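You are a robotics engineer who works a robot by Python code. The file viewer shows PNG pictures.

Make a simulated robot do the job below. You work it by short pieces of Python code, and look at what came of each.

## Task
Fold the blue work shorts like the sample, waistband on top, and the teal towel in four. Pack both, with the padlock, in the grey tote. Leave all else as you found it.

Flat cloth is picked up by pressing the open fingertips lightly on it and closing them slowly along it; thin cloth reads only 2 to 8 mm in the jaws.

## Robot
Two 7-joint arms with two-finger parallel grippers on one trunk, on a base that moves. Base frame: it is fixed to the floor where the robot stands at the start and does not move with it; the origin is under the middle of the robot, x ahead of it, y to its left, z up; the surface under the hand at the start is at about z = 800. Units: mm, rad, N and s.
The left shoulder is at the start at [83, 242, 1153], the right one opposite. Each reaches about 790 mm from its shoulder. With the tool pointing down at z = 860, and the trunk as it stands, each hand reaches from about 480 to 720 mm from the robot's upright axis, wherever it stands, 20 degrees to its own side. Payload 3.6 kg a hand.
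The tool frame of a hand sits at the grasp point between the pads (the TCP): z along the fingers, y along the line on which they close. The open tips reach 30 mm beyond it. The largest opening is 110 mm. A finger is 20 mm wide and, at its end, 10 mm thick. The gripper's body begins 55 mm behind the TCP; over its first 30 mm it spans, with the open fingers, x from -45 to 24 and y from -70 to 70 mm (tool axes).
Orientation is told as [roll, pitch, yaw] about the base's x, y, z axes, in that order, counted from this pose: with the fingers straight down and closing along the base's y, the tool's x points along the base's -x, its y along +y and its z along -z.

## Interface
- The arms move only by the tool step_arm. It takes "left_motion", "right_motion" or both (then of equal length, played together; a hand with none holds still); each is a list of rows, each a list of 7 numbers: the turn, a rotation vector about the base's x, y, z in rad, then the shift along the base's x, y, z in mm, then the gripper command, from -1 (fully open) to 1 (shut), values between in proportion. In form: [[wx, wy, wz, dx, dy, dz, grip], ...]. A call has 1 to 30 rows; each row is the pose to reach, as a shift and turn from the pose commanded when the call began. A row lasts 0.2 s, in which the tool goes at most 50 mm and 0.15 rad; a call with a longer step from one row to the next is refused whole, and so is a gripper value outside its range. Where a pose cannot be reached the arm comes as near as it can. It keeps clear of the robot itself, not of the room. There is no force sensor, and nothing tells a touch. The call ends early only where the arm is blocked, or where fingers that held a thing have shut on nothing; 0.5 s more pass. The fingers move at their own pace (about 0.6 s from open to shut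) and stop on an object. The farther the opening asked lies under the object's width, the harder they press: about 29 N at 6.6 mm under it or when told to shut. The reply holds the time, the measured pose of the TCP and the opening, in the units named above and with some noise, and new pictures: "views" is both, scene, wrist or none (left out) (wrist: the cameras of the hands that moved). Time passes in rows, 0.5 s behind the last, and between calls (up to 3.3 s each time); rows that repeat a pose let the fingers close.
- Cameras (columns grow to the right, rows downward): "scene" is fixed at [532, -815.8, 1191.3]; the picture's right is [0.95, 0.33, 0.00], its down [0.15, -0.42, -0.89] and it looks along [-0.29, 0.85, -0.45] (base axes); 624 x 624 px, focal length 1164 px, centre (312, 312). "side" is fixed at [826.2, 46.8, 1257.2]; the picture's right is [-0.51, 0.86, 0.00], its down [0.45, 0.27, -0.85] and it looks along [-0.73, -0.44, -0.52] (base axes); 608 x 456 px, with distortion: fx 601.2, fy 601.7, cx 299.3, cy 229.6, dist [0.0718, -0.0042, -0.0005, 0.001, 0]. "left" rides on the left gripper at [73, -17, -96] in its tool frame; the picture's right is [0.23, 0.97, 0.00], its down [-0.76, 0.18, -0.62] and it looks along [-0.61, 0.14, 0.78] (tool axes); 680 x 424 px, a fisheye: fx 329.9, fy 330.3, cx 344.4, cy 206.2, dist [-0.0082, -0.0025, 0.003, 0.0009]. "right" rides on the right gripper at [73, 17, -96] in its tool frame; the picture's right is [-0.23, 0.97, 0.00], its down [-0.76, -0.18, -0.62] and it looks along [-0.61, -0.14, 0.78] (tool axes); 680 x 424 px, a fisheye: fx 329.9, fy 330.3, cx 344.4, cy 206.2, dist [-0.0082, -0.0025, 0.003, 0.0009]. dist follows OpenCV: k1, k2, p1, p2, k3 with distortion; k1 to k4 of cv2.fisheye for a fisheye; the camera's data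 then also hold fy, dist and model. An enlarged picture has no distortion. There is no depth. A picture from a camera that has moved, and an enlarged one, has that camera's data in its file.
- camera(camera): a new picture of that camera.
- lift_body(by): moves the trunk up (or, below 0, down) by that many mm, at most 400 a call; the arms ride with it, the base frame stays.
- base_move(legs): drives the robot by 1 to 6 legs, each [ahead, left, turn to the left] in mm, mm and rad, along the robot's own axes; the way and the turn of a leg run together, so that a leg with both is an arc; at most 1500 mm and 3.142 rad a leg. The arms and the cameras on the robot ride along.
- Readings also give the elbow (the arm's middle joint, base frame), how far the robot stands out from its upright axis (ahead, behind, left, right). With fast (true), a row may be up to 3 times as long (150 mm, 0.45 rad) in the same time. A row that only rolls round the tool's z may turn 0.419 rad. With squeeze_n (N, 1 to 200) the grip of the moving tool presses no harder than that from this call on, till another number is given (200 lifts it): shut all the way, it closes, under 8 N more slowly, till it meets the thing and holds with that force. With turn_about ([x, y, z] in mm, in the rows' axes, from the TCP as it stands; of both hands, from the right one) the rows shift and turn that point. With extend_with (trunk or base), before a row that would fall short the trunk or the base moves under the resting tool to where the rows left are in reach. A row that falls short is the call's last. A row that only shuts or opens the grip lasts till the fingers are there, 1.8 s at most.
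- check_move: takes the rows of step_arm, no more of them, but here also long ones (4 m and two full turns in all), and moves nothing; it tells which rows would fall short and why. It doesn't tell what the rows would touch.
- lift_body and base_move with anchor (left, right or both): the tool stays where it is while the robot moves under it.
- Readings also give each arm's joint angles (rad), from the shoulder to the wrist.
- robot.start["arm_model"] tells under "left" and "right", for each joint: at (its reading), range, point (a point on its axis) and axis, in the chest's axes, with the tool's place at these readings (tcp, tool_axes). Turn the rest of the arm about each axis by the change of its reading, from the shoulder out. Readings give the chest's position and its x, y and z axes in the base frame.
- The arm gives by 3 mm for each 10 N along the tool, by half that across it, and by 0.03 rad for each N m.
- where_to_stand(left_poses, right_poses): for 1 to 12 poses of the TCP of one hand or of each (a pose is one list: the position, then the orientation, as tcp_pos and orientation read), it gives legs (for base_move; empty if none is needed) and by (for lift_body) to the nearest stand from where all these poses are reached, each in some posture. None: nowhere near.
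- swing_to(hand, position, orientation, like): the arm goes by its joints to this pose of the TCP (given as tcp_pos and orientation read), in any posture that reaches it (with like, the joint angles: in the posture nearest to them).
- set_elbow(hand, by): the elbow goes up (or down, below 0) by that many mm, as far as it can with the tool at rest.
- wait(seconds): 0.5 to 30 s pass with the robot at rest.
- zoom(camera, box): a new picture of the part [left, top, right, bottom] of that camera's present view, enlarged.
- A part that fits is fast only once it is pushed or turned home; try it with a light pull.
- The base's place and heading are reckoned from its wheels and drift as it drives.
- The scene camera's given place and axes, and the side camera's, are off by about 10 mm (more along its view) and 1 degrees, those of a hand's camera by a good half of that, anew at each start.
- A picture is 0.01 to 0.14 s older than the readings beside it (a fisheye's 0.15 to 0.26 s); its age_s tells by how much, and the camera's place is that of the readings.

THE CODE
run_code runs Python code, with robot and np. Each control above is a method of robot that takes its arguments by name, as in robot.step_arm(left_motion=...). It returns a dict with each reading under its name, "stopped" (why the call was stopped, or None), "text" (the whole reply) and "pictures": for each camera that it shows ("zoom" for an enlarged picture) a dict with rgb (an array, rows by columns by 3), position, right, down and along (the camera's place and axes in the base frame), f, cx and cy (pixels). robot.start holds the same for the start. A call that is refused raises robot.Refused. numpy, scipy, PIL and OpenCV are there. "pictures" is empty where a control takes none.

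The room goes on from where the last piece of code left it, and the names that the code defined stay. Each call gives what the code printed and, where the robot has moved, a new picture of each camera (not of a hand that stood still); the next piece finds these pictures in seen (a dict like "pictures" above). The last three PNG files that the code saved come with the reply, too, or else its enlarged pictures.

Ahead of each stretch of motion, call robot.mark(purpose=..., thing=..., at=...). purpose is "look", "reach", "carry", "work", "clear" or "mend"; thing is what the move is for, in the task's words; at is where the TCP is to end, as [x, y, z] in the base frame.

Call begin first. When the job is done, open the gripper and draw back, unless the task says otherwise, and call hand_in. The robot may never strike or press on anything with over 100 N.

Request:
begin()

```text
The code runs in /workdir/runs/start0.
clock: 0.0
left_tcp_pos: [406.7, -50.6, 948.0]
left_orientation: [0.0, 0.007, 0.004]
left_width: 110.1
left_joint angles: [1.775, 0.082, -1.644, 1.716, 2.159, -1.808, 2.201]
left_elbow: [395.9, 238.0, 1159.0]
right_tcp_pos: [333.9, -463.4, 935.6]
right_orientation: [0.009, 0.005, 0.002]
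right_width: 110.1
right_joint angles: [-0.449, 1.283, 0.696, 2.152, -2.485, 2.166, 2.775]
right_elbow: [60.1, -545.9, 1083.1]
trunk travel left (down, up): [-269.0, 494.0]
robot x, y, heading: [-1.9, -0.3, 0.001]
stands out: [470.0, 270.0, 300.0, 620.0]
chest position: [64.0, -0.2, 1156.1]
chest axes: [[0.9843, 0.0, -0.1767], [0.0, 1.0, 0.0002], [0.1767, -0.0002, 0.9843]]
at 0 s; pictures: scene, right, left, side
```

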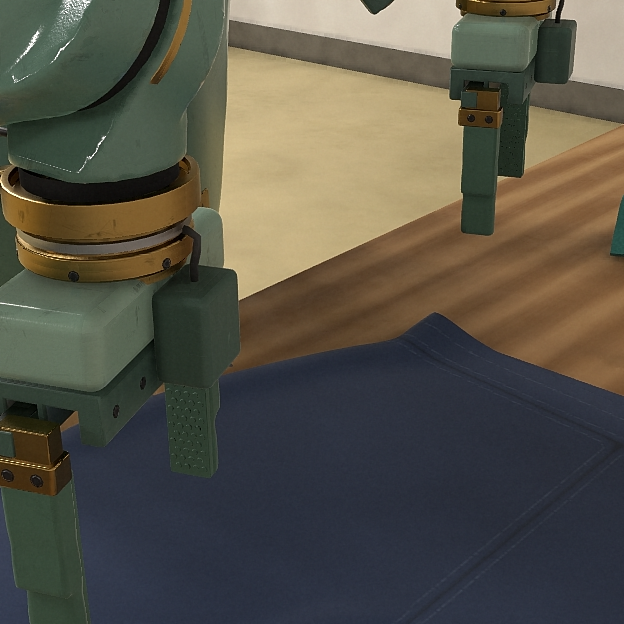

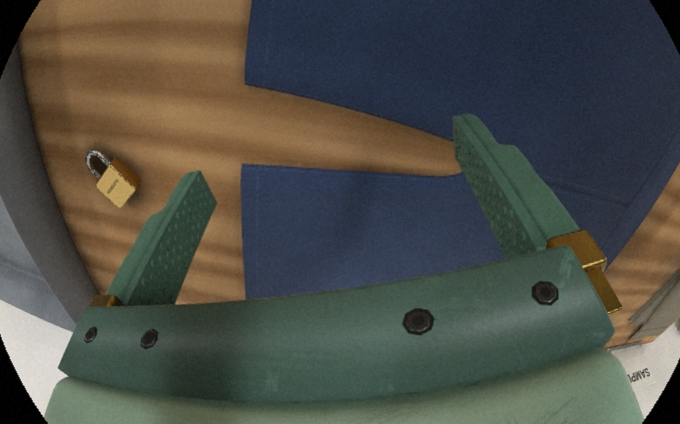

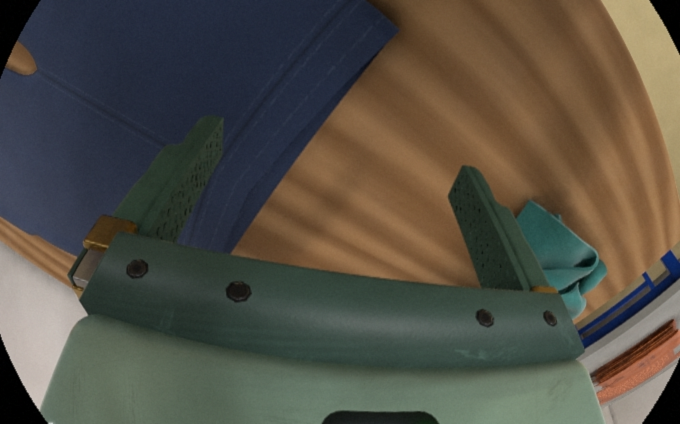

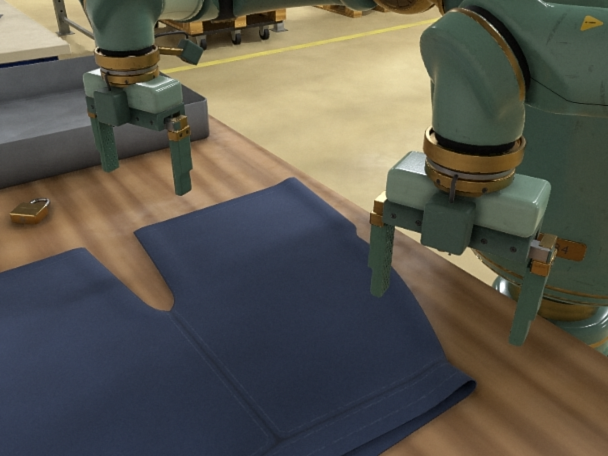

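```python
import numpy as np, cv2, json
from PIL import Image
np.set_printoptions(precision=3, suppress=True, linewidth=160)
st=robot.start
for k,v in st.items():
    if k=='pictures':
        for c,p in v.items():
            print(c,{kk:(vv if kk!='rgb' else vv.shape) for kk,vv in p.items()})
    else: print(k,v)
import os; print(os.listdir('.'))
```

```text
stopped None
text clock: 0.0
left_tcp_pos: [406.7, -50.6, 948.0]
left_orientation: [0.0, 0.007, 0.004]
left_width: 110.1
left_joint angles: [1.775, 0.082, -1.644, 1.716, 2.159, -1.808, 2.201]
left_elbow: [395.9, 238.0, 1159.0]
right_tcp_pos: [333.9, -463.4, 935.6]
right_orientation: [0.009, 0.005, 0.002]
right_width: 110.1
right_joint angles: [-0.449, 1.283, 0.696, 2.152, -2.485, 2.166, 2.775]
right_elbow: [60.1, -545.9, 1083.1]
trunk travel left (down, up): [-269.0, 494.0]
robot x, y, heading: [-1.9, -0.3, 0.001]
stands out: [470.0, 270.0, 300.0, 620.0]
chest position: [64.0, -0.2, 1156.1]
chest axes: [[0.9843, 0.0, -0.1767], [0.0, 1.0, 0.0002], [0.1767, -0.0002, 0.9843]]
clock 0.0
left_tcp_pos [406.7, -50.6, 948.0]
left_orientation [0.0, 0.007, 0.004]
left_width 110.1
left_joint angles [1.775, 0.082, -1.644, 1.716, 2.159, -1.808, 2.201]
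left_elbow [395.9, 238.0, 1159.0]
right_tcp_pos [333.9, -463.4, 935.6]
right_orientation [0.009, 0.005, 0.002]
right_width 110.1
right_joint angles [-0.449, 1.283, 0.696, 2.152, -2.485, 2.166, 2.775]
right_elbow [60.1, -545.9, 1083.1]
trunk travel left (down, up) [-269.0, 494.0]
robot x, y, heading [-1.9, -0.3, 0.001]
stands out [470.0, 270.0, 300.0, 620.0]
chest position [64.0, -0.2, 1156.1]
chest axes [[0.9843, 0.0, -0.1767], [0.0, 1.0, 0.0002], [0.1767, -0.0002, 0.9843]]
scene {'position': array([ 532. , -815.8, 1191.3]), 'right': array([0.946, 0.325, 0.   ]), 'down': array([ 0.145, -0.422, -0.895]), 'along': array([-0.291,  0.846, -0.447]), 'f': 1164.4, 'cx': 312.0, 'cy': 312.0, 'age_s': 0.037, 'rgb': (624, 624, 3)}
right {'position': array([ 261.3, -447.4, 1032.3]), 'right': array([0.225, 0.974, 0.006]), 'down': array([ 0.766, -0.181,  0.617]), 'along': array([ 0.603, -0.134, -0.787]), 'f': 329.9, 'cx': 344.4, 'cy': 206.2, 'fy': 330.3, 'dist': array([-0.008, -0.003,  0.003,  0.001]), 'model': 'fisheye', 'age_s': 0.224, 'rgb': (424, 680, 3)}
left {'position': array([ 334.9,  -67.9, 1043.8]), 'right': array([-0.23 ,  0.973,  0.002]), 'down': array([0.765, 0.18 , 0.618]), 'along': array([ 0.601,  0.144, -0.786]), 'f': 329.9, 'cx': 344.4, 'cy': 206.2, 'fy': 330.3, 'dist': array([-0.008, -0.003,  0.003,  0.001]), 'model': 'fisheye', 'age_s': 0.187, 'rgb': (424, 680, 3)}
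side {'position': array([ 826.2,   46.8, 1257.2]), 'right': array([-0.514,  0.858,  0.   ]), 'down': array([ 0.448,  0.268, -0.853]), 'along': array([-0.732, -0.438, -0.522]), 'f': 601.2, 'cx': 299.3, 'cy': 229.6, 'fy': 601.7, 'dist': array([ 0.072, -0.004, -0.001,  0.001,  0.   ]), 'model': 'radial', 'age_s': 0.046, 'rgb': (456, 608, 3)}
arm_model {'left': {'at': [1.77465, 0.08168, -1.64393, 1.71583, 2.1595, -1.80781, 2.20156], 'range': [[-1.15192, 2.96706], [-0.40143, 2.56563], [-2.56563, 2.56563], [0.03491, 2.51327], [-2.86234, 2.86234], [-2.86234, 2.86234], [-3.00197, 3.00197]], 'point': [[19.4, 174.0, 0.1], [19.4, 242.0, 0.1], [110.8, 249.6, 19.1], [326.7, 238.4, 61.6], [350.8, 144.9, 59.5], [341.5, -50.1, 43.2], [350.8, -50.1, -11.0]], 'axis': [[0.0, -1.0, 0.0002], [-0.2029, 0.0002, 0.9792], [-0.9759, -0.0815, -0.2022], [0.1965, 0.0725, -0.9778], [0.0477, 0.9954, 0.0834], [-0.7759, 0.5084, 0.3735], [-0.1702, 0.0, 0.9854]], 'slides': [False, False, False, False, False, False, False], 'tcp': [373.8, -50.1, -144.0], 'tool_axes': [[-0.9854, -0.0034, -0.1702], [-0.0033, 1.0, -0.0006], [0.1702, 0.0, -0.9854]]}, 'right': {'at': [-0.44838, 1.28352, 0.69674, 2.15199, -2.48465, 2.16508, 2.7749], 'range': [[-1.15192, 2.96706], [-0.40143, 2.56563], [-2.56563, 2.56563], [0.03491, 2.51327], [-2.86234, 2.86234], [-2.86234, 2.86234], [-3.00197, 3.00197]], 'point': [[19.4, -173.4, 0.2], [19.4, -241.4, 0.2], [7.9, -331.2, -23.6], [9.0, -546.0, -72.9], [101.4, -537.7, -45.5], [271.3, -464.4, 18.4], [280.8, -464.0, -35.8]], 'axis': [[0.0, -1.0, 0.0002], [-0.9014, 0.0001, 0.433], [-0.1228, -0.9591, -0.2552], [-0.26, -0.2171, 0.9409], [0.8679, 0.3745, 0.3262], [0.3886, 0.8128, -0.4339], [0.1715, 0.0075, -0.9852]], 'slides': [False, False, False, False, False, False, False], 'tcp': [303.9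, -463.0, -168.8], 'tool_axes': [[-0.9852, -0.0026, -0.1716], [-0.0038, 1.0, 0.0069], [0.1715, 0.0075, -0.9852]]}}
['now.json', '.link', '.new', '.mark', '.shown', 'printed.txt', 'pics']
at 0 s; pictures: none, as the robot has not moved
```

```python
from scipy.spatial.transform import Rotation as Rot
def proj(c,P):
    P=np.asarray(P,float); d=P-c['position']
    x=d@c['right']; y=d@c['down']; z=d@c['along']
    f=c['f']; fy=c.get('fy',f); m=c.get('model',None)
    if m=='fisheye':
        r=np.hypot(x,y)+1e-9; th=np.arctan2(r,z); k=c['dist']
        td=th*(1+k[0]*th**2+k[1]*th**4+k[2]*th**6+k[3]*th**8)
        u=c['cx']+f*td*x/r; v=c['cy']+fy*td*y/r
        bad=th>1.35
    else:
        zz=np.where(z>1,z,1); a=x/zz; b=y/zz
        if m=='radial':
            k1,k2,p1,p2,k3=c['dist']; r2=a*a+b*b; s=1+k1*r2+k2*r2**2+k3*r2**3
            bad=(z<=1)|(r2>1.5)
            a,b=a*s+2*p1*a*b+p2*(r2+2*a*a), b*s+p1*(r2+2*b*b)+2*p2*a*b
        else: bad=z<=1
        u=c['cx']+f*a; v=c['cy']+fy*b
    u=np.where(bad,-1e4,u); v=np.where(bad,-1e4,v)
    return np.stack([u,v],-1)
def ray(c,u,v):
    f=c['f']; fy=c.get('fy',f); m=c.get('model',None)
    a=(u-c['cx'])/f; b=(v-c['cy'])/fy
    if m=='fisheye':
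        td=np.hypot(a,b)+1e-12; th=td; k=c['dist']
        for _ in range(20): th=td/(1+k[0]*th**2+k[1]*th**4+k[2]*th**6+k[3]*th**8)
        d=np.array([np.sin(th)*a/td,np.sin(th)*b/td,np.cos(th)])
    else:
        if m=='radial':
            k1,k2,p1,p2,k3=c['dist']; x,y=a,b
            for _ in range(20):
                r2=x*x+y*y; s=1+k1*r2+k2*r2**2+k3*r2**3
                x,y=(a-2*p1*x*y-p2*(r2+2*x*x))/s,(b-p1*(r2+2*y*y)-2*p2*x*y)/s
            a,b=x,y
        d=np.array([a,b,1.])
    D=d[0]*c['right']+d[1]*c['down']+d[2]*c['along']
    return D/np.linalg.norm(D)
def hit(c,u,v,z=800.):
    D=ray(c,u,v); t=(z-c['position'][2])/D[2]; return c['position']+t*D
def tri(obs):
    A=np.zeros((3,3)); b=np.zeros(3)
    for c,u,v in obs:
        D=ray(c,u,v); M=np.eye(3)-np.outer(D,D); A+=M; b+=M@c['position']
    P=np.linalg.solve(A,b)
    res=[float(np.linalg.norm(np.cross(P-c['position'],ray(c,u,v)))) for c,u,v in obs]
    return P,res
def ortho(c,xr=(150,1000),yr=(-1100,600),z=800.,s=0.6,grid=100,gain=1.0):
    # picture: up=+x, left=+y
    H=int((xr[1]-xr[0])*s); W=int((yr[1]-yr[0])*s)
    X=xr[1]-np.arange(H)/s; Y=yr[1]-np.arange(W)/s
    XX,YY=np.meshgrid(X,Y,indexing='ij')
    uv=proj(c,np.stack([XX,YY,np.full_like(XX,z)],-1)).astype(np.float32)
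    im=cv2.remap(np.ascontiguousarray(c['rgb']),uv[...,0],uv[...,1],cv2.INTER_CUBIC)
    if gain!=1: im=np.clip(im.astype(float)*gain,0,255).astype(np.uint8)
    if grid:
        ov=im.copy()
        for x in range(int(np.ceil(xr[0]/grid))*grid,int(xr[1])+1,grid):
            r=int(round((xr[1]-x)*s)); cv2.line(ov,(0,r),(W,r),(255,255,255),1); cv2.putText(im,str(x),(2,r-2),0,0.4,(255,255,0),1);cv2.putText(ov,str(x),(2,r-2),0,0.4,(255,255,0),1)
        for y in range(int(np.ceil(yr[0]/grid))*grid,int(yr[1])+1,grid):
            q=int(round((yr[1]-y)*s)); cv2.line(ov,(q,0),(q,H),(255,255,255),1); cv2.putText(im,str(y),(q+2,12),0,0.4,(255,255,0),1);cv2.putText(ov,str(y),(q+2,12),0,0.4,(255,255,0),1)
        im=cv2.addWeighted(im,0.75,ov,0.25,0)
    return im
def save(im,n): Image.fromarray(im).save(n)
P0=st['pictures']
save(ortho(P0['right'],xr=(100,1200),yr=(-1200,600)),'o_r.png')
save(ortho(P0['left'],xr=(100,1200),yr=(-900,900)),'o_l.png')
save(ortho(P0['side'],xr=(0,1000),yr=(-1300,300)),'o_s.png')
```

```text
at 0 s; pictures: o_r.png, o_l.png, o_s.png
```

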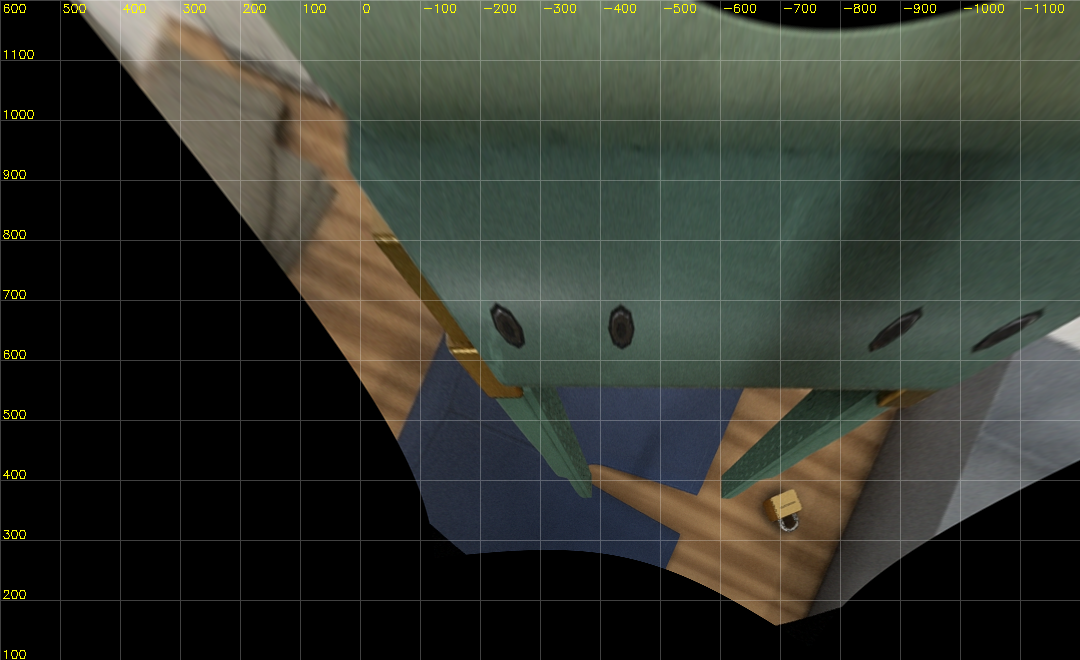

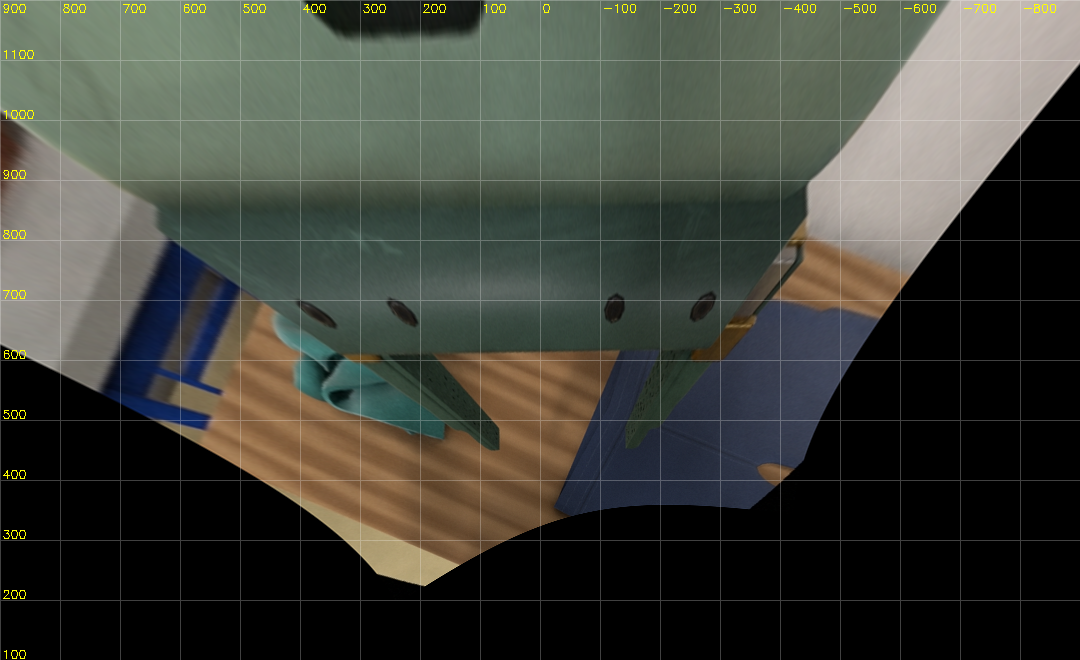

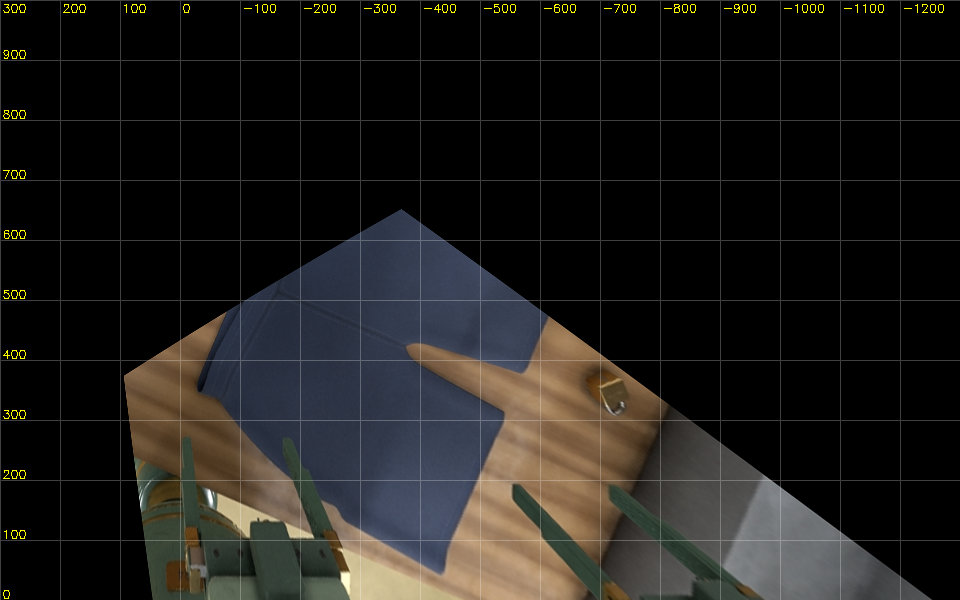

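```python
r1=robot.zoom(camera='right',box=[560,220,680,400])
r2=robot.zoom(camera='left',box=[470,170,680,380])
r3=robot.zoom(camera='side',box=[0,20,260,260])
print(r1['text'])
```

```text
0.98 times; it has an f, cx and cy of its own
at 0 s; pictures: 002_zoom.png, 003_zoom.png, 004_zoom.png
```

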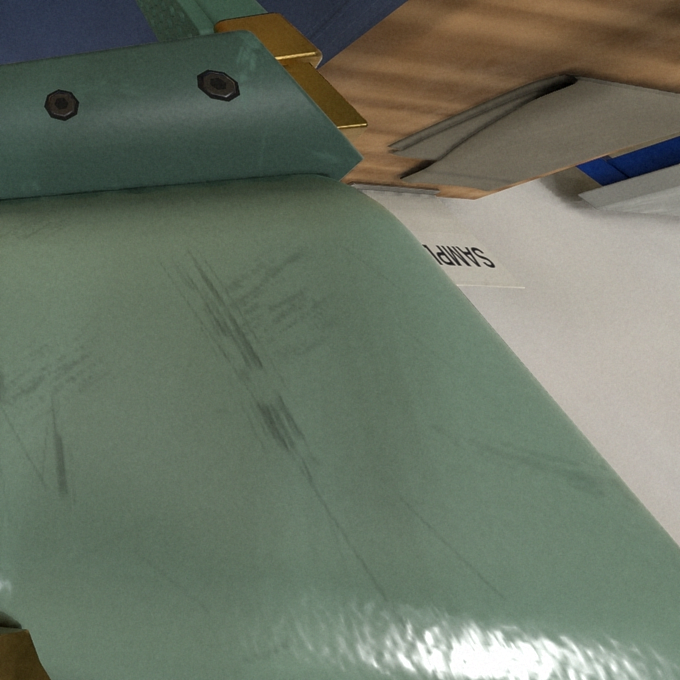

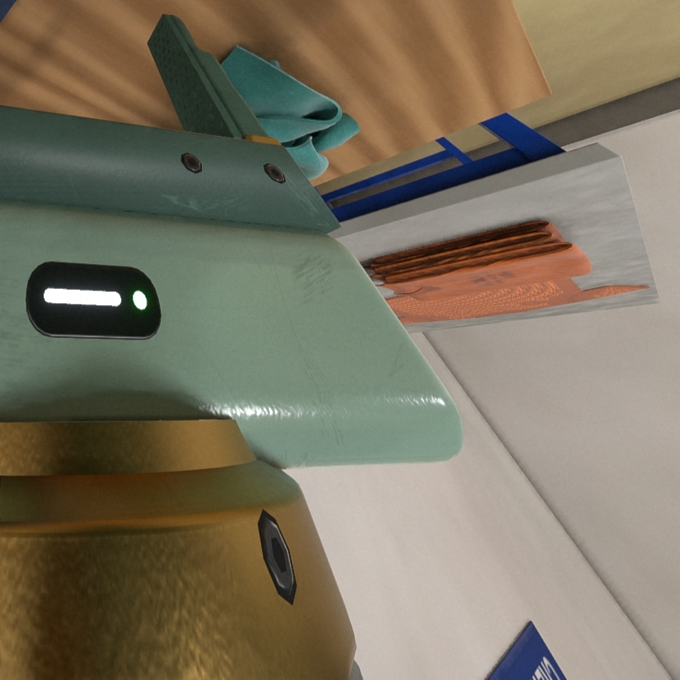

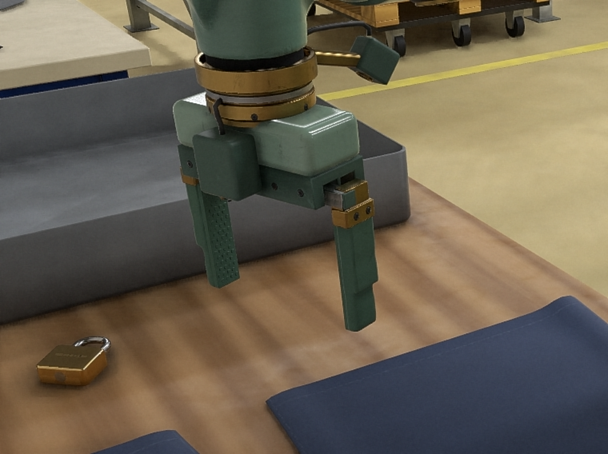

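```python
z1=robot.zoom(camera='right',box=[620,280,680,340])['pictures']['zoom']
z2=robot.zoom(camera='right',box=[0,100,160,300])['pictures']['zoom']
z3=robot.zoom(camera='left',box=[510,190,630,320])['pictures']['zoom']
for z in (z1,z2,z3): print({k:v for k,v in z.items() if k!='rgb'})
save(z1['rgb'][::-1,::-1].copy(),'a.png');save(z2['rgb'][::-1,::-1].copy(),'b.png');save(z3['rgb'][::-1,::-1].copy(),'c.png')
```

```text
{'position': array([ 261.3, -447.4, 1032.3]), 'right': array([0.225, 0.974, 0.006]), 'down': array([ 0.766, -0.181,  0.617]), 'along': array([ 0.603, -0.134, -0.787]), 'f': 987.1, 'cx': -1130.4, 'cy': -171.7, 'age_s': 0.224}
{'position': array([ 261.3, -447.4, 1032.3]), 'right': array([0.225, 0.974, 0.006]), 'down': array([ 0.766, -0.181,  0.617]), 'along': array([ 0.603, -0.134, -0.787]), 'f': 545.6, 'cx': 1022.3, 'cy': 360.5, 'age_s': 0.224}
{'position': array([ 334.9,  -67.9, 1043.8]), 'right': array([-0.23 ,  0.973,  0.002]), 'down': array([0.765, 0.18 , 0.618]), 'along': array([ 0.601,  0.144, -0.786]), 'f': 950.1, 'cx': -523.5, 'cy': 132.5, 'age_s': 0.187}
at 0 s; pictures: a.png, b.png, c.png
```

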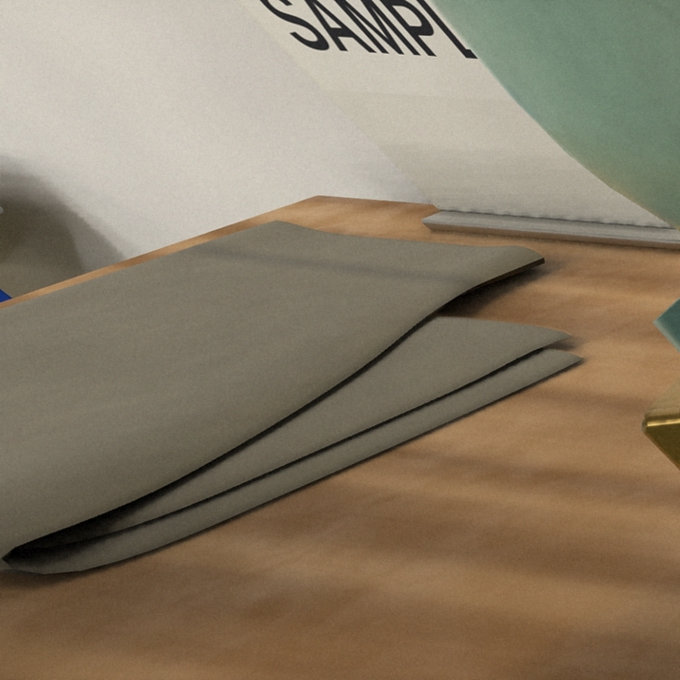

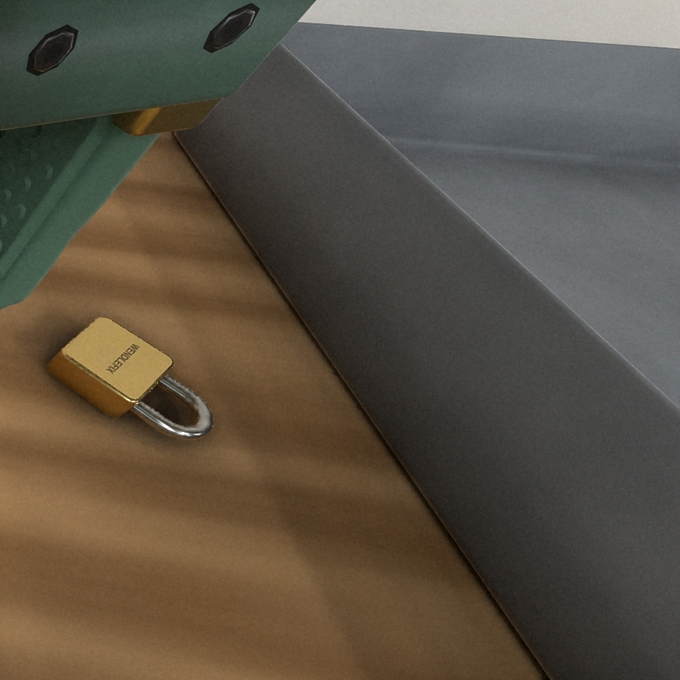

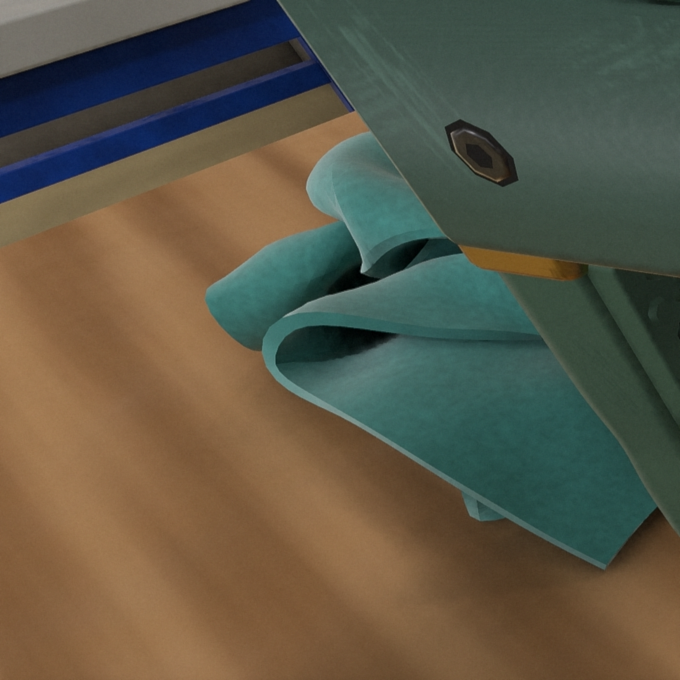

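```python
S=P0['side'];C=P0['scene'];R_=P0['right'];L_=P0['left']
print('edge side',[hit(S,*p) for p in [(208,117),(300,171),(360,207),(480,282),(600,355)]])
print('edge scene',[hit(C,*p) for p in [(240,302),(460,200),(620,126)]])
print('leg inner near',tri([(S,134,232),(R_,245,83)]))
print('leg inner far',tri([(S,82,248),(R_,242,164)]))
print('crotch',tri([(S,168,311),(R_,461,172),(L_,36,70)]))
print('waist near',tri([(S,476,383),(C,436,312),(L_,398,30)]))
print('fly',tri([(S,279,438),(C,620,441)]))
za=robot.zoom(camera='right',box=[560,220,680,400])['pictures']['zoom']
zb=robot.zoom(camera='left',box=[470,170,680,380])['pictures']['zoom']
print('left far corner',hit(za,482,197),hit(zb,551,95), hit(zb,320,183),hit(zb,512,0))
print('left far corner z1',hit(z1,679-320,679-196),hit(z1,679-0,679-301),hit(z1,679-430,679-204))
```

```text
edge side [array([-102.036, -731.369,  800.   ]), array([  18.451, -435.716,  800.   ]), array([  79.688, -290.766,  800.   ]), array([176.954, -75.384, 800.   ]), array([240.679,  70.857, 800.   ])]
edge scene [array([219.079, -76.025, 800.   ]), array([331.171, 191.751, 800.   ]), array([449.135, 472.716, 800.   ])]
leg inner near (array([ 312.191, -535.429,  798.919]), [3.0300134021772593, 3.030013402177231])
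leg inner far (array([ 379.341, -565.655,  797.856]), [4.009757630714008, 4.009757630713907])
crotch (array([ 426.147, -376.3  ,  795.407]), [4.225077062793206, 3.5276954389268216, 5.248864825609831])
waist near (array([356.726, -26.132, 797.396]), [6.849112237514651, 7.56561356663945, 3.7727528753668147])
fly (array([ 511.005, -166.724,  793.295]), [3.195195144968586, 3.195195144968503])
left far corner [1166.787  328.601  800.   ] [447.777 576.144 800.   ] [686.171 466.88  800.   ] [362.958 380.027 800.   ]
left far corner z1 [1176.276  320.51   800.   ] [1036.809  387.715  800.   ] [1142.889  242.202  800.   ]
at 0 s; pictures: 008_zoom.png, 009_zoom.png
```

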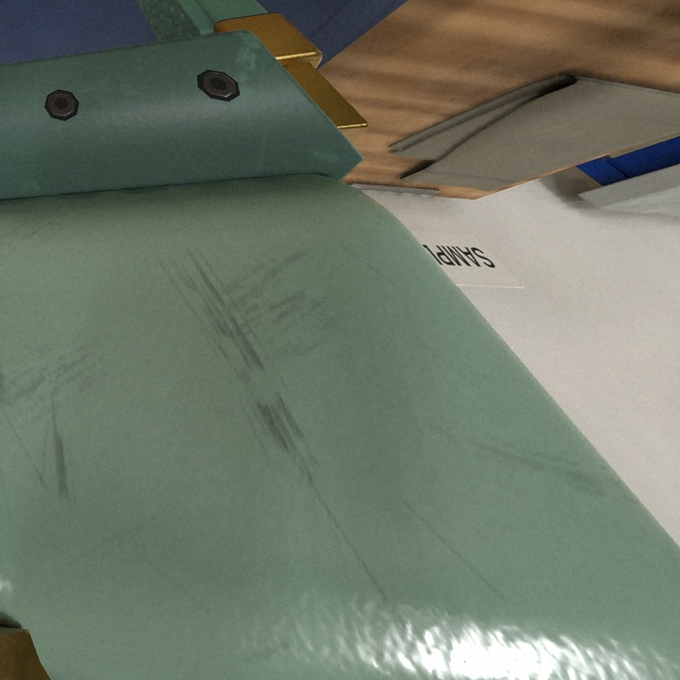

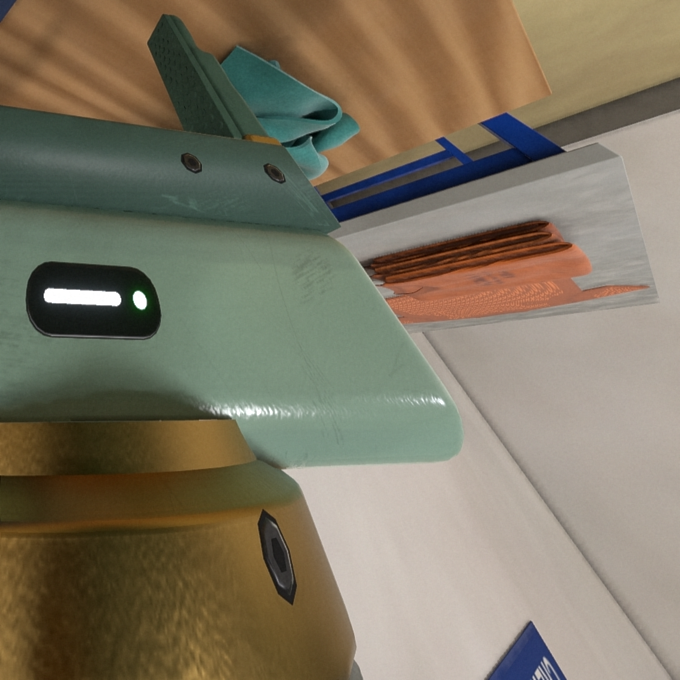

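```python
TH=-0.404
EA=np.array([np.cos(TH),np.sin(TH),0]); EL=np.array([-np.sin(TH),np.cos(TH),0]); EZ=np.array([0,0,1.])
RT=np.stack([EA,EL,EZ],1)
def B(a,l=None,z=None):
    p=np.array([a,l,z],float) if l is not None else np.asarray(a,float)
    return p@RT.T
def T(p): return np.asarray(p,float)@RT
def orthoT(c,ar=(150,1000),lr=(-1200,800),z=800.,s=0.6,grid=100,gain=1.0,raw=False):
    H=int((ar[1]-ar[0])*s); W=int((lr[1]-lr[0])*s)
    X=ar[1]-np.arange(H)/s; Y=lr[1]-np.arange(W)/s
    XX,YY=np.meshgrid(X,Y,indexing='ij')
    cs=c if isinstance(c,list) else [c]
    im=np.zeros((H,W,3),np.uint8)
    for cc in cs:
        uv=proj(cc,B(np.stack([XX,YY,np.full_like(XX,z)],-1))).astype(np.float32)
        i2=cv2.remap(np.ascontiguousarray(cc['rgb']),uv[...,0],uv[...,1],cv2.INTER_CUBIC)
        h,w=cc['rgb'].shape[:2]
        m=(uv[...,0]>1)&(uv[...,0]<w-2)&(uv[...,1]>1)&(uv[...,1]<h-2)
        im[m]=i2[m]
    if gain!=1: im=np.clip(im.astype(float)*gain,0,255).astype(np.uint8)
    if grid and not raw:
        ov=im.copy()
        for x in range(int(np.ceil(ar[0]/grid))*grid,int(ar[1])+1,grid):
            r=int(round((ar[1]-x)*s)); cv2.line(ov,(0,r),(W,r),(255,255,255),1)
            for o in (im,ov): cv2.putText(o,str(x),(2,r-2),0,0.4,(255,255,0),1)
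        for y in range(int(np.ceil(lr[0]/grid))*grid,int(lr[1])+1,grid):
            q=int(round((lr[1]-y)*s)); cv2.line(ov,(q,0),(q,H),(255,255,255),1)
            for o in (im,ov): cv2.putText(o,str(y),(q+2,12),0,0.4,(255,255,0),1)
        im=cv2.addWeighted(im,0.78,ov,0.22,0)
    return im
def Z(cam,box): return robot.zoom(camera=cam,box=[int(b) for b in box])['pictures']['zoom']
zc=Z('left',[0,0,200,300]); zd=Z('right',[0,0,200,330]); ze=Z('right',[600,200,680,350])
save(orthoT([zb,zc,L_],gain=1.3),'a.png'); save(orthoT([zd,ze,za,R_,z1],gain=1.3),'b.png'); save(orthoT([S],gain=1.3),'c.png')
```

```text
at 0 s; pictures: a.png, b.png, c.png
```

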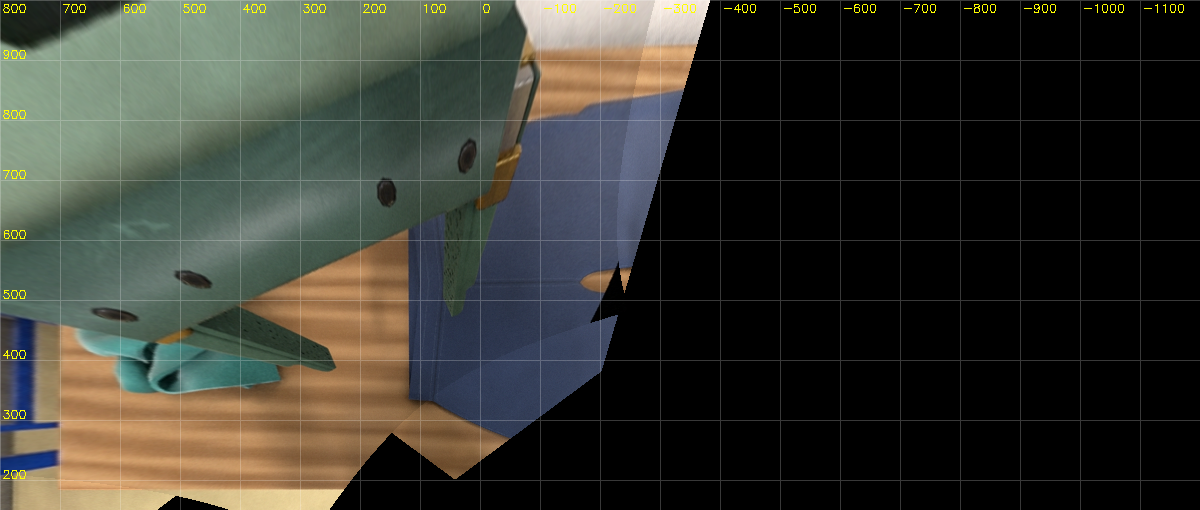

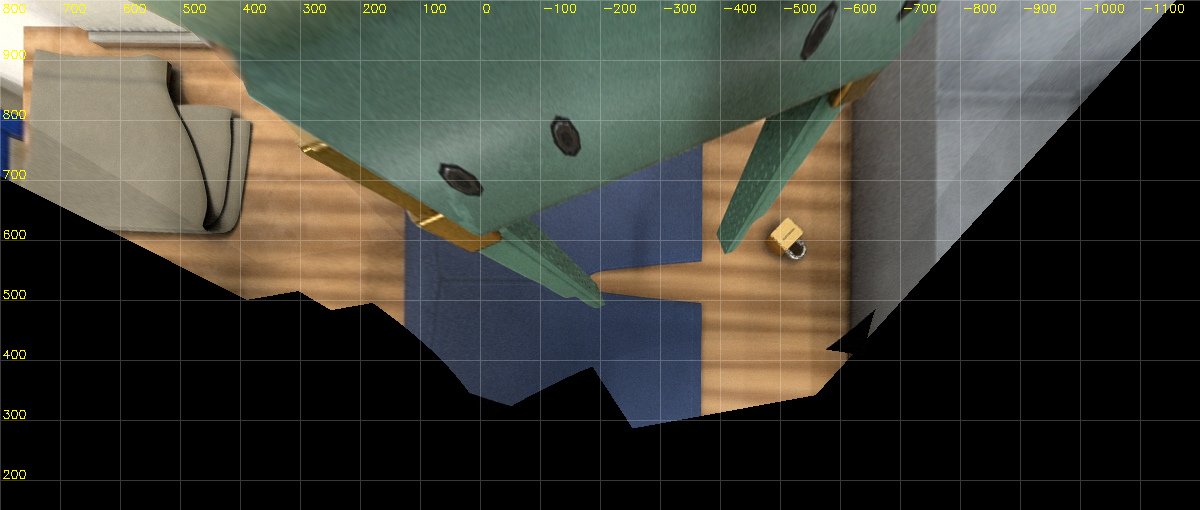

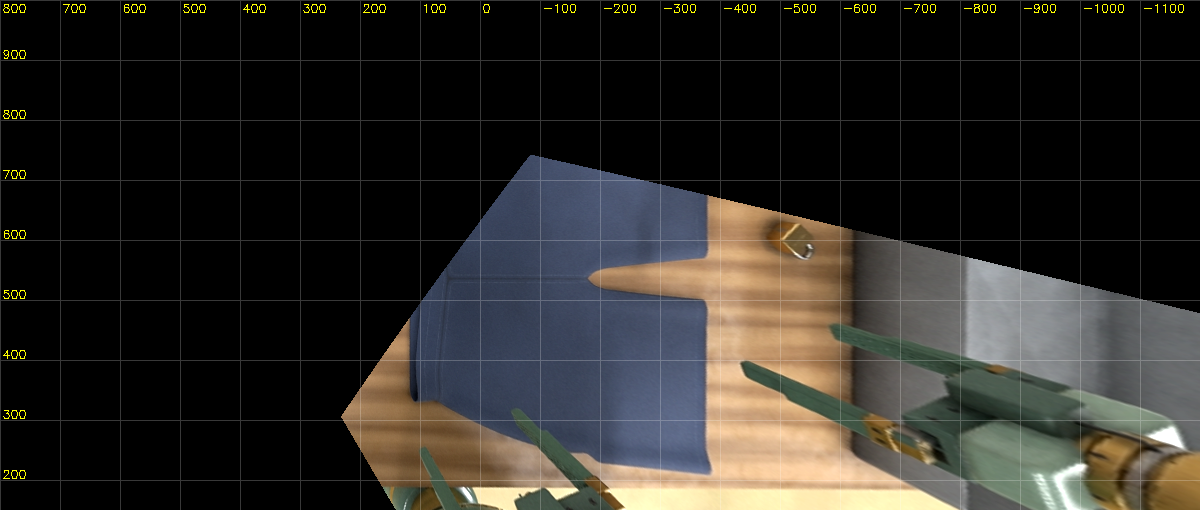

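```python
a=Z('side',[380,330,500,450]); b=Z('side',[60,160,310,330]); c=Z('left',[0,200,130,330])
save(np.clip(a['rgb']*1.6,0,255).astype(np.uint8),'a.png');save(np.clip(b['rgb']*1.6,0,255).astype(np.uint8),'b.png');save(np.clip(c['rgb'][::-1,::-1]*1.5,0,255).astype(np.uint8),'c.png')
```

```text
at 0 s; pictures: a.png, b.png, c.png
```

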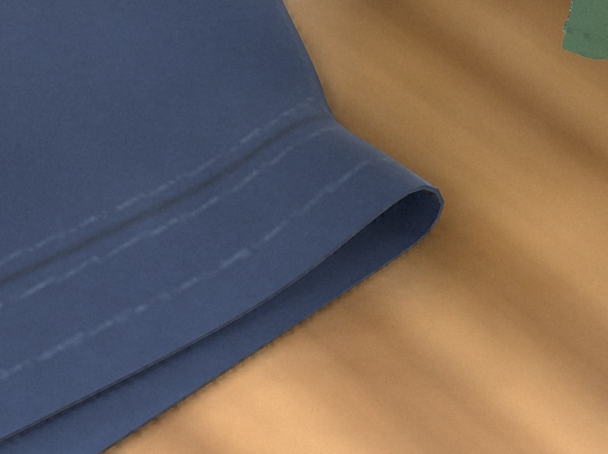

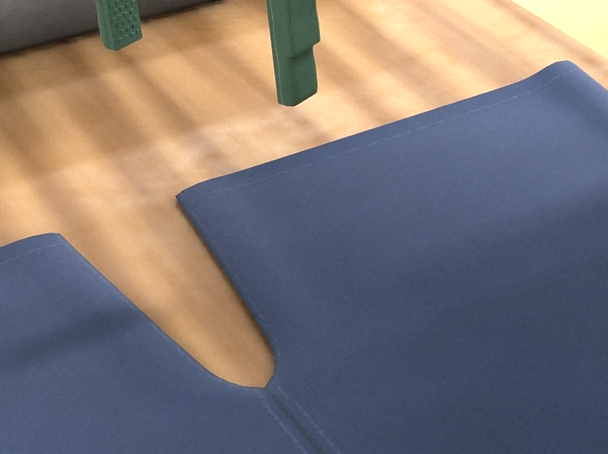

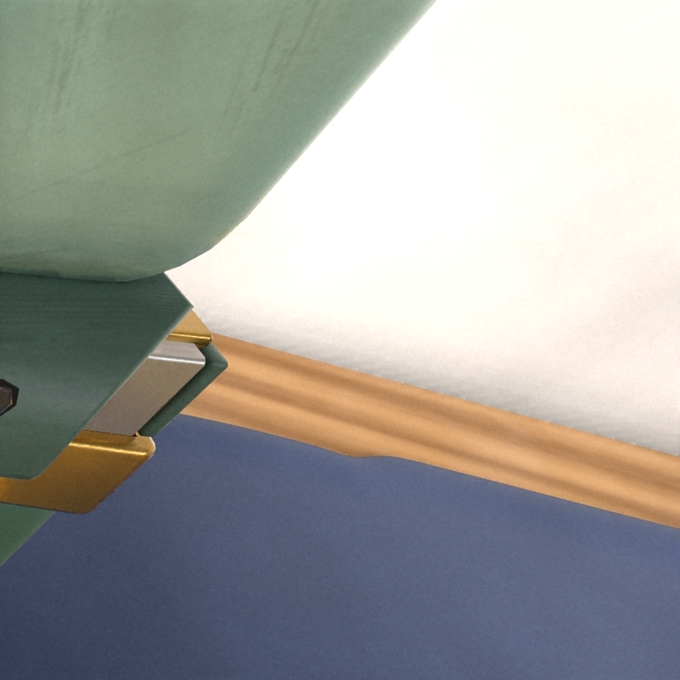

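```python
R0=np.diag([-1.,1.,-1.])
def Rof(o): return Rot.from_euler('xyz',o).as_matrix()@R0
def Oof(Rm): return Rot.from_matrix(Rm@R0.T).as_euler('xyz')
def Rtab(yaw=0,pa=0,pl=0):
    # yaw in table frame; pa: fingers lean toward +a ; pl: fingers lean toward +l
    M=Rot.from_rotvec([pl,-pa,0]).as_matrix()@Rot.from_rotvec([0,0,yaw]).as_matrix()
    return RT@M@R0
def pose6(p,Rm): return [float(x) for x in B(p)]+[float(x) for x in Oof(Rm)]
for nm,Lp,Rp in [('far vertical',[pose6([715,100,828],Rtab(np.pi/2))],[pose6([835,-350,828],Rtab(np.pi/2))]),
                 ('far vertical2',[pose6([715,100,828],Rtab(-np.pi/2))],[pose6([835,-350,828],Rtab(-np.pi/2))]),
                 ('far yaw0',[pose6([715,100,828],Rtab(0))],[pose6([835,-350,828],Rtab(0))]),
                 ('far lean',[pose6([715,100,828],Rtab(0,0.5))],[pose6([835,-350,828],Rtab(0,0.5))]),
                 ('near',[pose6([340,100,828],Rtab(0))],[pose6([230,-350,828],Rtab(0))]),
                 ('both',[pose6([715,100,828],Rtab(0)),pose6([340,100,828],Rtab(0))],[pose6([835,-350,828],Rtab(0)),pose6([230,-350,828],Rtab(0))])]:
    r=robot.where_to_stand(left_poses=Lp,right_poses=Rp); print(nm,r['text'])
```

```text
far vertical legs: None
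by: None
far vertical2 legs: None
by: None
far yaw0 legs: None
by: None
far lean legs: [[75.0, -75.0, 0.0], [0.0, 0.0, -0.262]]
by: 0.0
near legs: []
by: 100.0
both legs: None
by: None
at 0 s; pictures: scene, side
```

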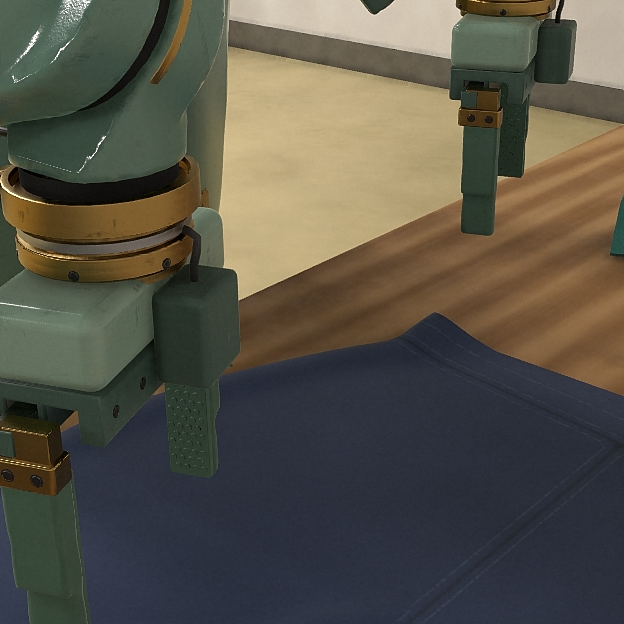

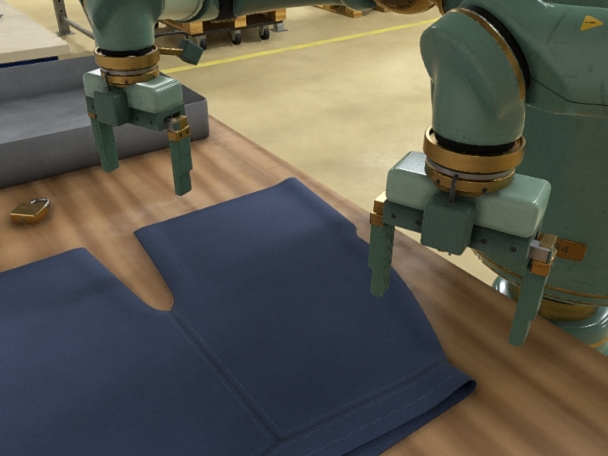

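```python
AM=st['arm_model']
def rv(ax,a):
    ax=np.asarray(ax,float); ax=ax/np.linalg.norm(ax); K=np.array([[0,-ax[2],ax[1]],[ax[2],0,-ax[0]],[-ax[1],ax[0],0]])
    return np.eye(3)+np.sin(a)*K+(1-np.cos(a))*K@K
def fk(h,q,jac=False):
    m=AM[h]; Rm=np.eye(3); t=np.zeros(3); axs=[];pts=[]
    for i in range(7):
        ax=Rm@np.array(m['axis'][i]); pt=Rm@np.array(m['point'][i])+t
        axs.append(ax);pts.append(pt)
        Ri=rv(ax,q[i]-m['at'][i]); Rm=Ri@Rm; t=Ri@(t-pt)+pt
    p=Rm@np.array(m['tcp'])+t; Rt=Rm@np.array(m['tool_axes']).T
    if jac:
        J=np.array([np.r_[np.cross(a,p-b),a*200] for a,b in zip(axs,pts)]).T
        return p,Rt,J,pts
    return p,Rt,pts
def ik(h,p,Rt,q0,it=80,null=0.02,mar=0.03):
    q=np.array(q0,float); rg=np.array(AM[h]['range']); lo=rg[:,0]+mar; hi=rg[:,1]-mar; mid=rg.mean(1); w=(rg[:,1]-rg[:,0])/2
    for k in range(it):
        pp,RR,J,pts=fk(h,q,True)
        e=np.r_[p-pp,200*Rot.from_matrix(Rt@RR.T).as_rotvec()]
        if np.linalg.norm(e)<0.3 and k>3: break
        Ji=J.T@np.linalg.inv(J@J.T+100*np.eye(6))
        dq=Ji@e
        fr=~(((q<=lo+1e-6)&(dq<0))|((q>=hi-1e-6)&(dq>0)))
        if not fr.all():
            J2=J*fr; dq=J2.T@np.linalg.solve(J2@J2.T+100*np.eye(6),e)
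        elif k<it-20: dq+= (np.eye(7)-np.linalg.pinv(J)@J)@(-null*((q-mid)/w)**3)
        n=np.abs(dq).max(); 
        if n>0.3: dq*=0.3/n
        q=np.clip(q+dq,lo,hi)
    pp,RR,pts=fk(h,q)
    return q,np.linalg.norm(p-pp),np.linalg.norm(Rot.from_matrix(Rt@RR.T).as_rotvec()),pts
def chest(r): return np.array(r['chest position']),np.array(r['chest axes']).T
cp,cR=chest(st)
for h in ('left','right'):
    p,Rt,pts=fk(h,st[h+'_joint angles']); print(cp+cR@p,Oof(cR@Rt)); print(np.array([cp+cR@x for x in pts]))
    p,Rt,pts=fk(h,np.zeros(7)); print('zero',p,Rt,np.array(pts))
import inspect
print([m for m in dir(robot) if not m.startswith('_')])
```

```text
[406.712 -50.136 948.392] [0.    0.006 0.003]
[[  83.113  173.8   1152.805]
 [  83.113  241.8   1152.819]
 [ 176.432  249.426 1155.404]
 [ 396.455  238.288 1159.16 ]
 [ 419.821  144.793 1152.818]
 [ 407.822  -50.205 1138.361]
 [ 407.449  -50.185 1083.369]]
zero [  20.046  241.572 -789.927] [[-1. -0.  0.]
 [-0.  1. -0.]
 [-0. -0. -1.]] [[  19.4    174.       0.1  ]
 [  19.413  242.       0.084]
 [  19.518  241.935  -93.579]
 [  48.798  241.804 -311.953]
 [  19.75   241.756 -404.06 ]
 [  19.897  241.71  -599.961]
 [  19.957  241.635 -654.953]]
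[ 332.867 -463.086  935.707] [0.008 0.007 0.002]
[[  83.131 -173.6   1152.834]
 [  83.131 -241.6   1152.821]
 [  67.565 -331.382 1131.38 ]
 [  59.843 -546.144 1082.51 ]
 [ 155.649 -537.867 1093.032]
 [ 334.225 -464.62  1125.725]
 [ 333.892 -464.181 1070.698]]
zero [  19.629 -241.491 -789.887] [[-1.    -0.     0.001]
 [-0.     1.    -0.   ]
 [-0.001 -0.    -1.   ]] [[  19.4   -173.4      0.2  ]
 [  19.406 -241.4      0.201]
 [  19.407 -241.496  -93.408]
 [  48.653 -241.489 -311.847]
 [  19.569 -241.455 -404.104]
 [  19.637 -241.437 -599.865]
 [  19.604 -241.457 -654.892]]
['Refused', 'start']
at 0 s; pictures: none, as the robot has not moved
```

```python
def wts(Lp=None,Rp=None):
    kw={}
    if Lp: kw['left_poses']=Lp
    if Rp: kw['right_poses']=Rp
    r=robot.where_to_stand(**kw); legs=r['legs']
    if legs is None: return None
    x=np.zeros(3); th=0
    for a,l,t in legs:
        x+=np.array([a*np.cos(th)-l*np.sin(th),a*np.sin(th)+l*np.cos(th),0]); th+=t
    return legs,r['by'],T(x).round(),round(th-TH,2)
for yaw in (np.pi/2,-np.pi/2):
  for a in (700,750,780,810,835):
    print(yaw,a,'R',wts(None,[pose6([a,-350,828],Rtab(yaw))]))
for lean in (0.15,0.3):
  for yl,yr in ((np.pi/2,np.pi/2),(-np.pi/2,np.pi/2),(np.pi/2,-np.pi/2),(-np.pi/2,-np.pi/2)):
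    print(lean,yl,yr,wts([pose6([715,100,828],Rtab(yl,lean))],[pose6([835,-350,828],Rtab(yr,lean))]))
```

```text
1.5707963267948966 700 R ([[0.0, -150.0, 0.0]], 0.0, array([  59., -138.,    0.]), 0.4)
1.5707963267948966 750 R ([[0.0, -150.0, 0.0], [0.0, 0.0, 0.524]], 0.0, array([  59., -138.,    0.]), 0.93)
1.5707963267948966 780 R ([[-75.0, -375.0, 0.0], [0.0, 0.0, 0.524]], 0.0, array([  78., -374.,    0.]), 0.93)
1.5707963267948966 810 R ([[-75.0, -375.0, 0.0], [0.0, 0.0, 0.524]], 0.0, array([  78., -374.,    0.]), 0.93)
1.5707963267948966 835 R ([[-75.0, -375.0, 0.0], [0.0, 0.0, 0.524]], 0.0, array([  78., -374.,    0.]), 0.93)
-1.5707963267948966 700 R ([[0.0, -150.0, 0.0]], 0.0, array([  59., -138.,    0.]), 0.4)
-1.5707963267948966 750 R ([[0.0, -150.0, 0.0], [0.0, 0.0, 0.524]], 0.0, array([  59., -138.,    0.]), 0.93)
-1.5707963267948966 780 R ([[-75.0, -375.0, 0.0], [0.0, 0.0, 0.524]], 0.0, array([  78., -374.,    0.]), 0.93)
-1.5707963267948966 810 R ([[-75.0, -375.0, 0.0], [0.0, 0.0, 0.524]], 0.0, array([  78., -374.,    0.]), 0.93)
-1.5707963267948966 835 R ([[-75.0, -375.0, 0.0], [0.0, 0.0, 0.524]], 0.0, array([  78., -374.,    0.]), 0.93)
0.15 1.5707963267948966 1.5707963267948966 None
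0.15 -1.5707963267948966 1.5707963267948966 None
0.15 1.5707963267948966 -1.5707963267948966 None
0.15 -1.5707963267948966 -1.5707963267948966 None
0.3 1.5707963267948966 1.5707963267948966 None
0.3 -1.5707963267948966 1.5707963267948966 None
0.3 1.5707963267948966 -1.5707963267948966 None
0.3 -1.5707963267948966 -1.5707963267948966 None
at 0 s; pictures: scene, side
```

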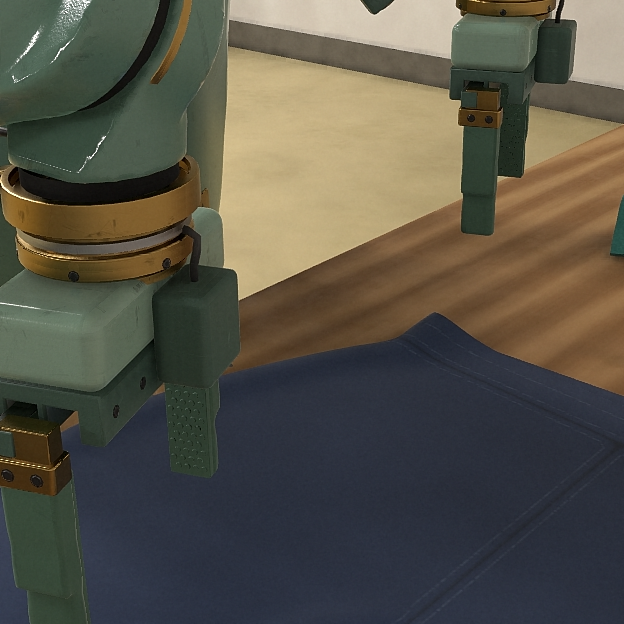

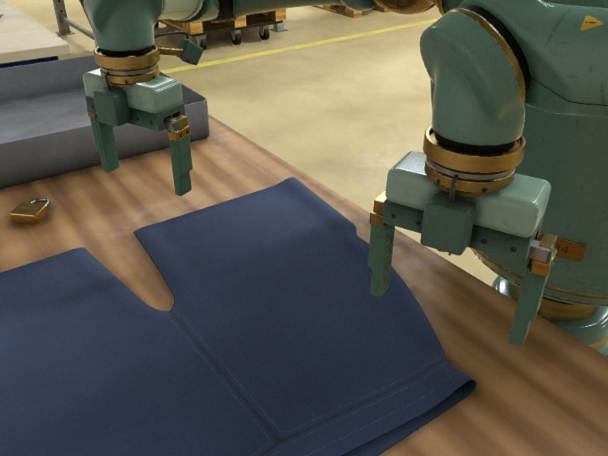

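```python
a=Z('side',[300,0,608,400]); b=Z('scene',[0,0,312,312])
im=a['rgb'].copy()
for z in range(200,1200,100):
    for x,col in ((0,(255,0,0)),(-100,(0,255,0)),(100,(0,0,255))):
        u,v=proj(a,np.array([x,0,z])); cv2.circle(im,(int(u),int(v)),2,col,-1)
        if x==0: cv2.putText(im,str(z),(int(u)+3,int(v)),0,0.35,(255,255,0),1)
save(im,'a.png'); save(b['rgb'],'b.png')
```

```text
at 0 s; pictures: a.png, b.png
```

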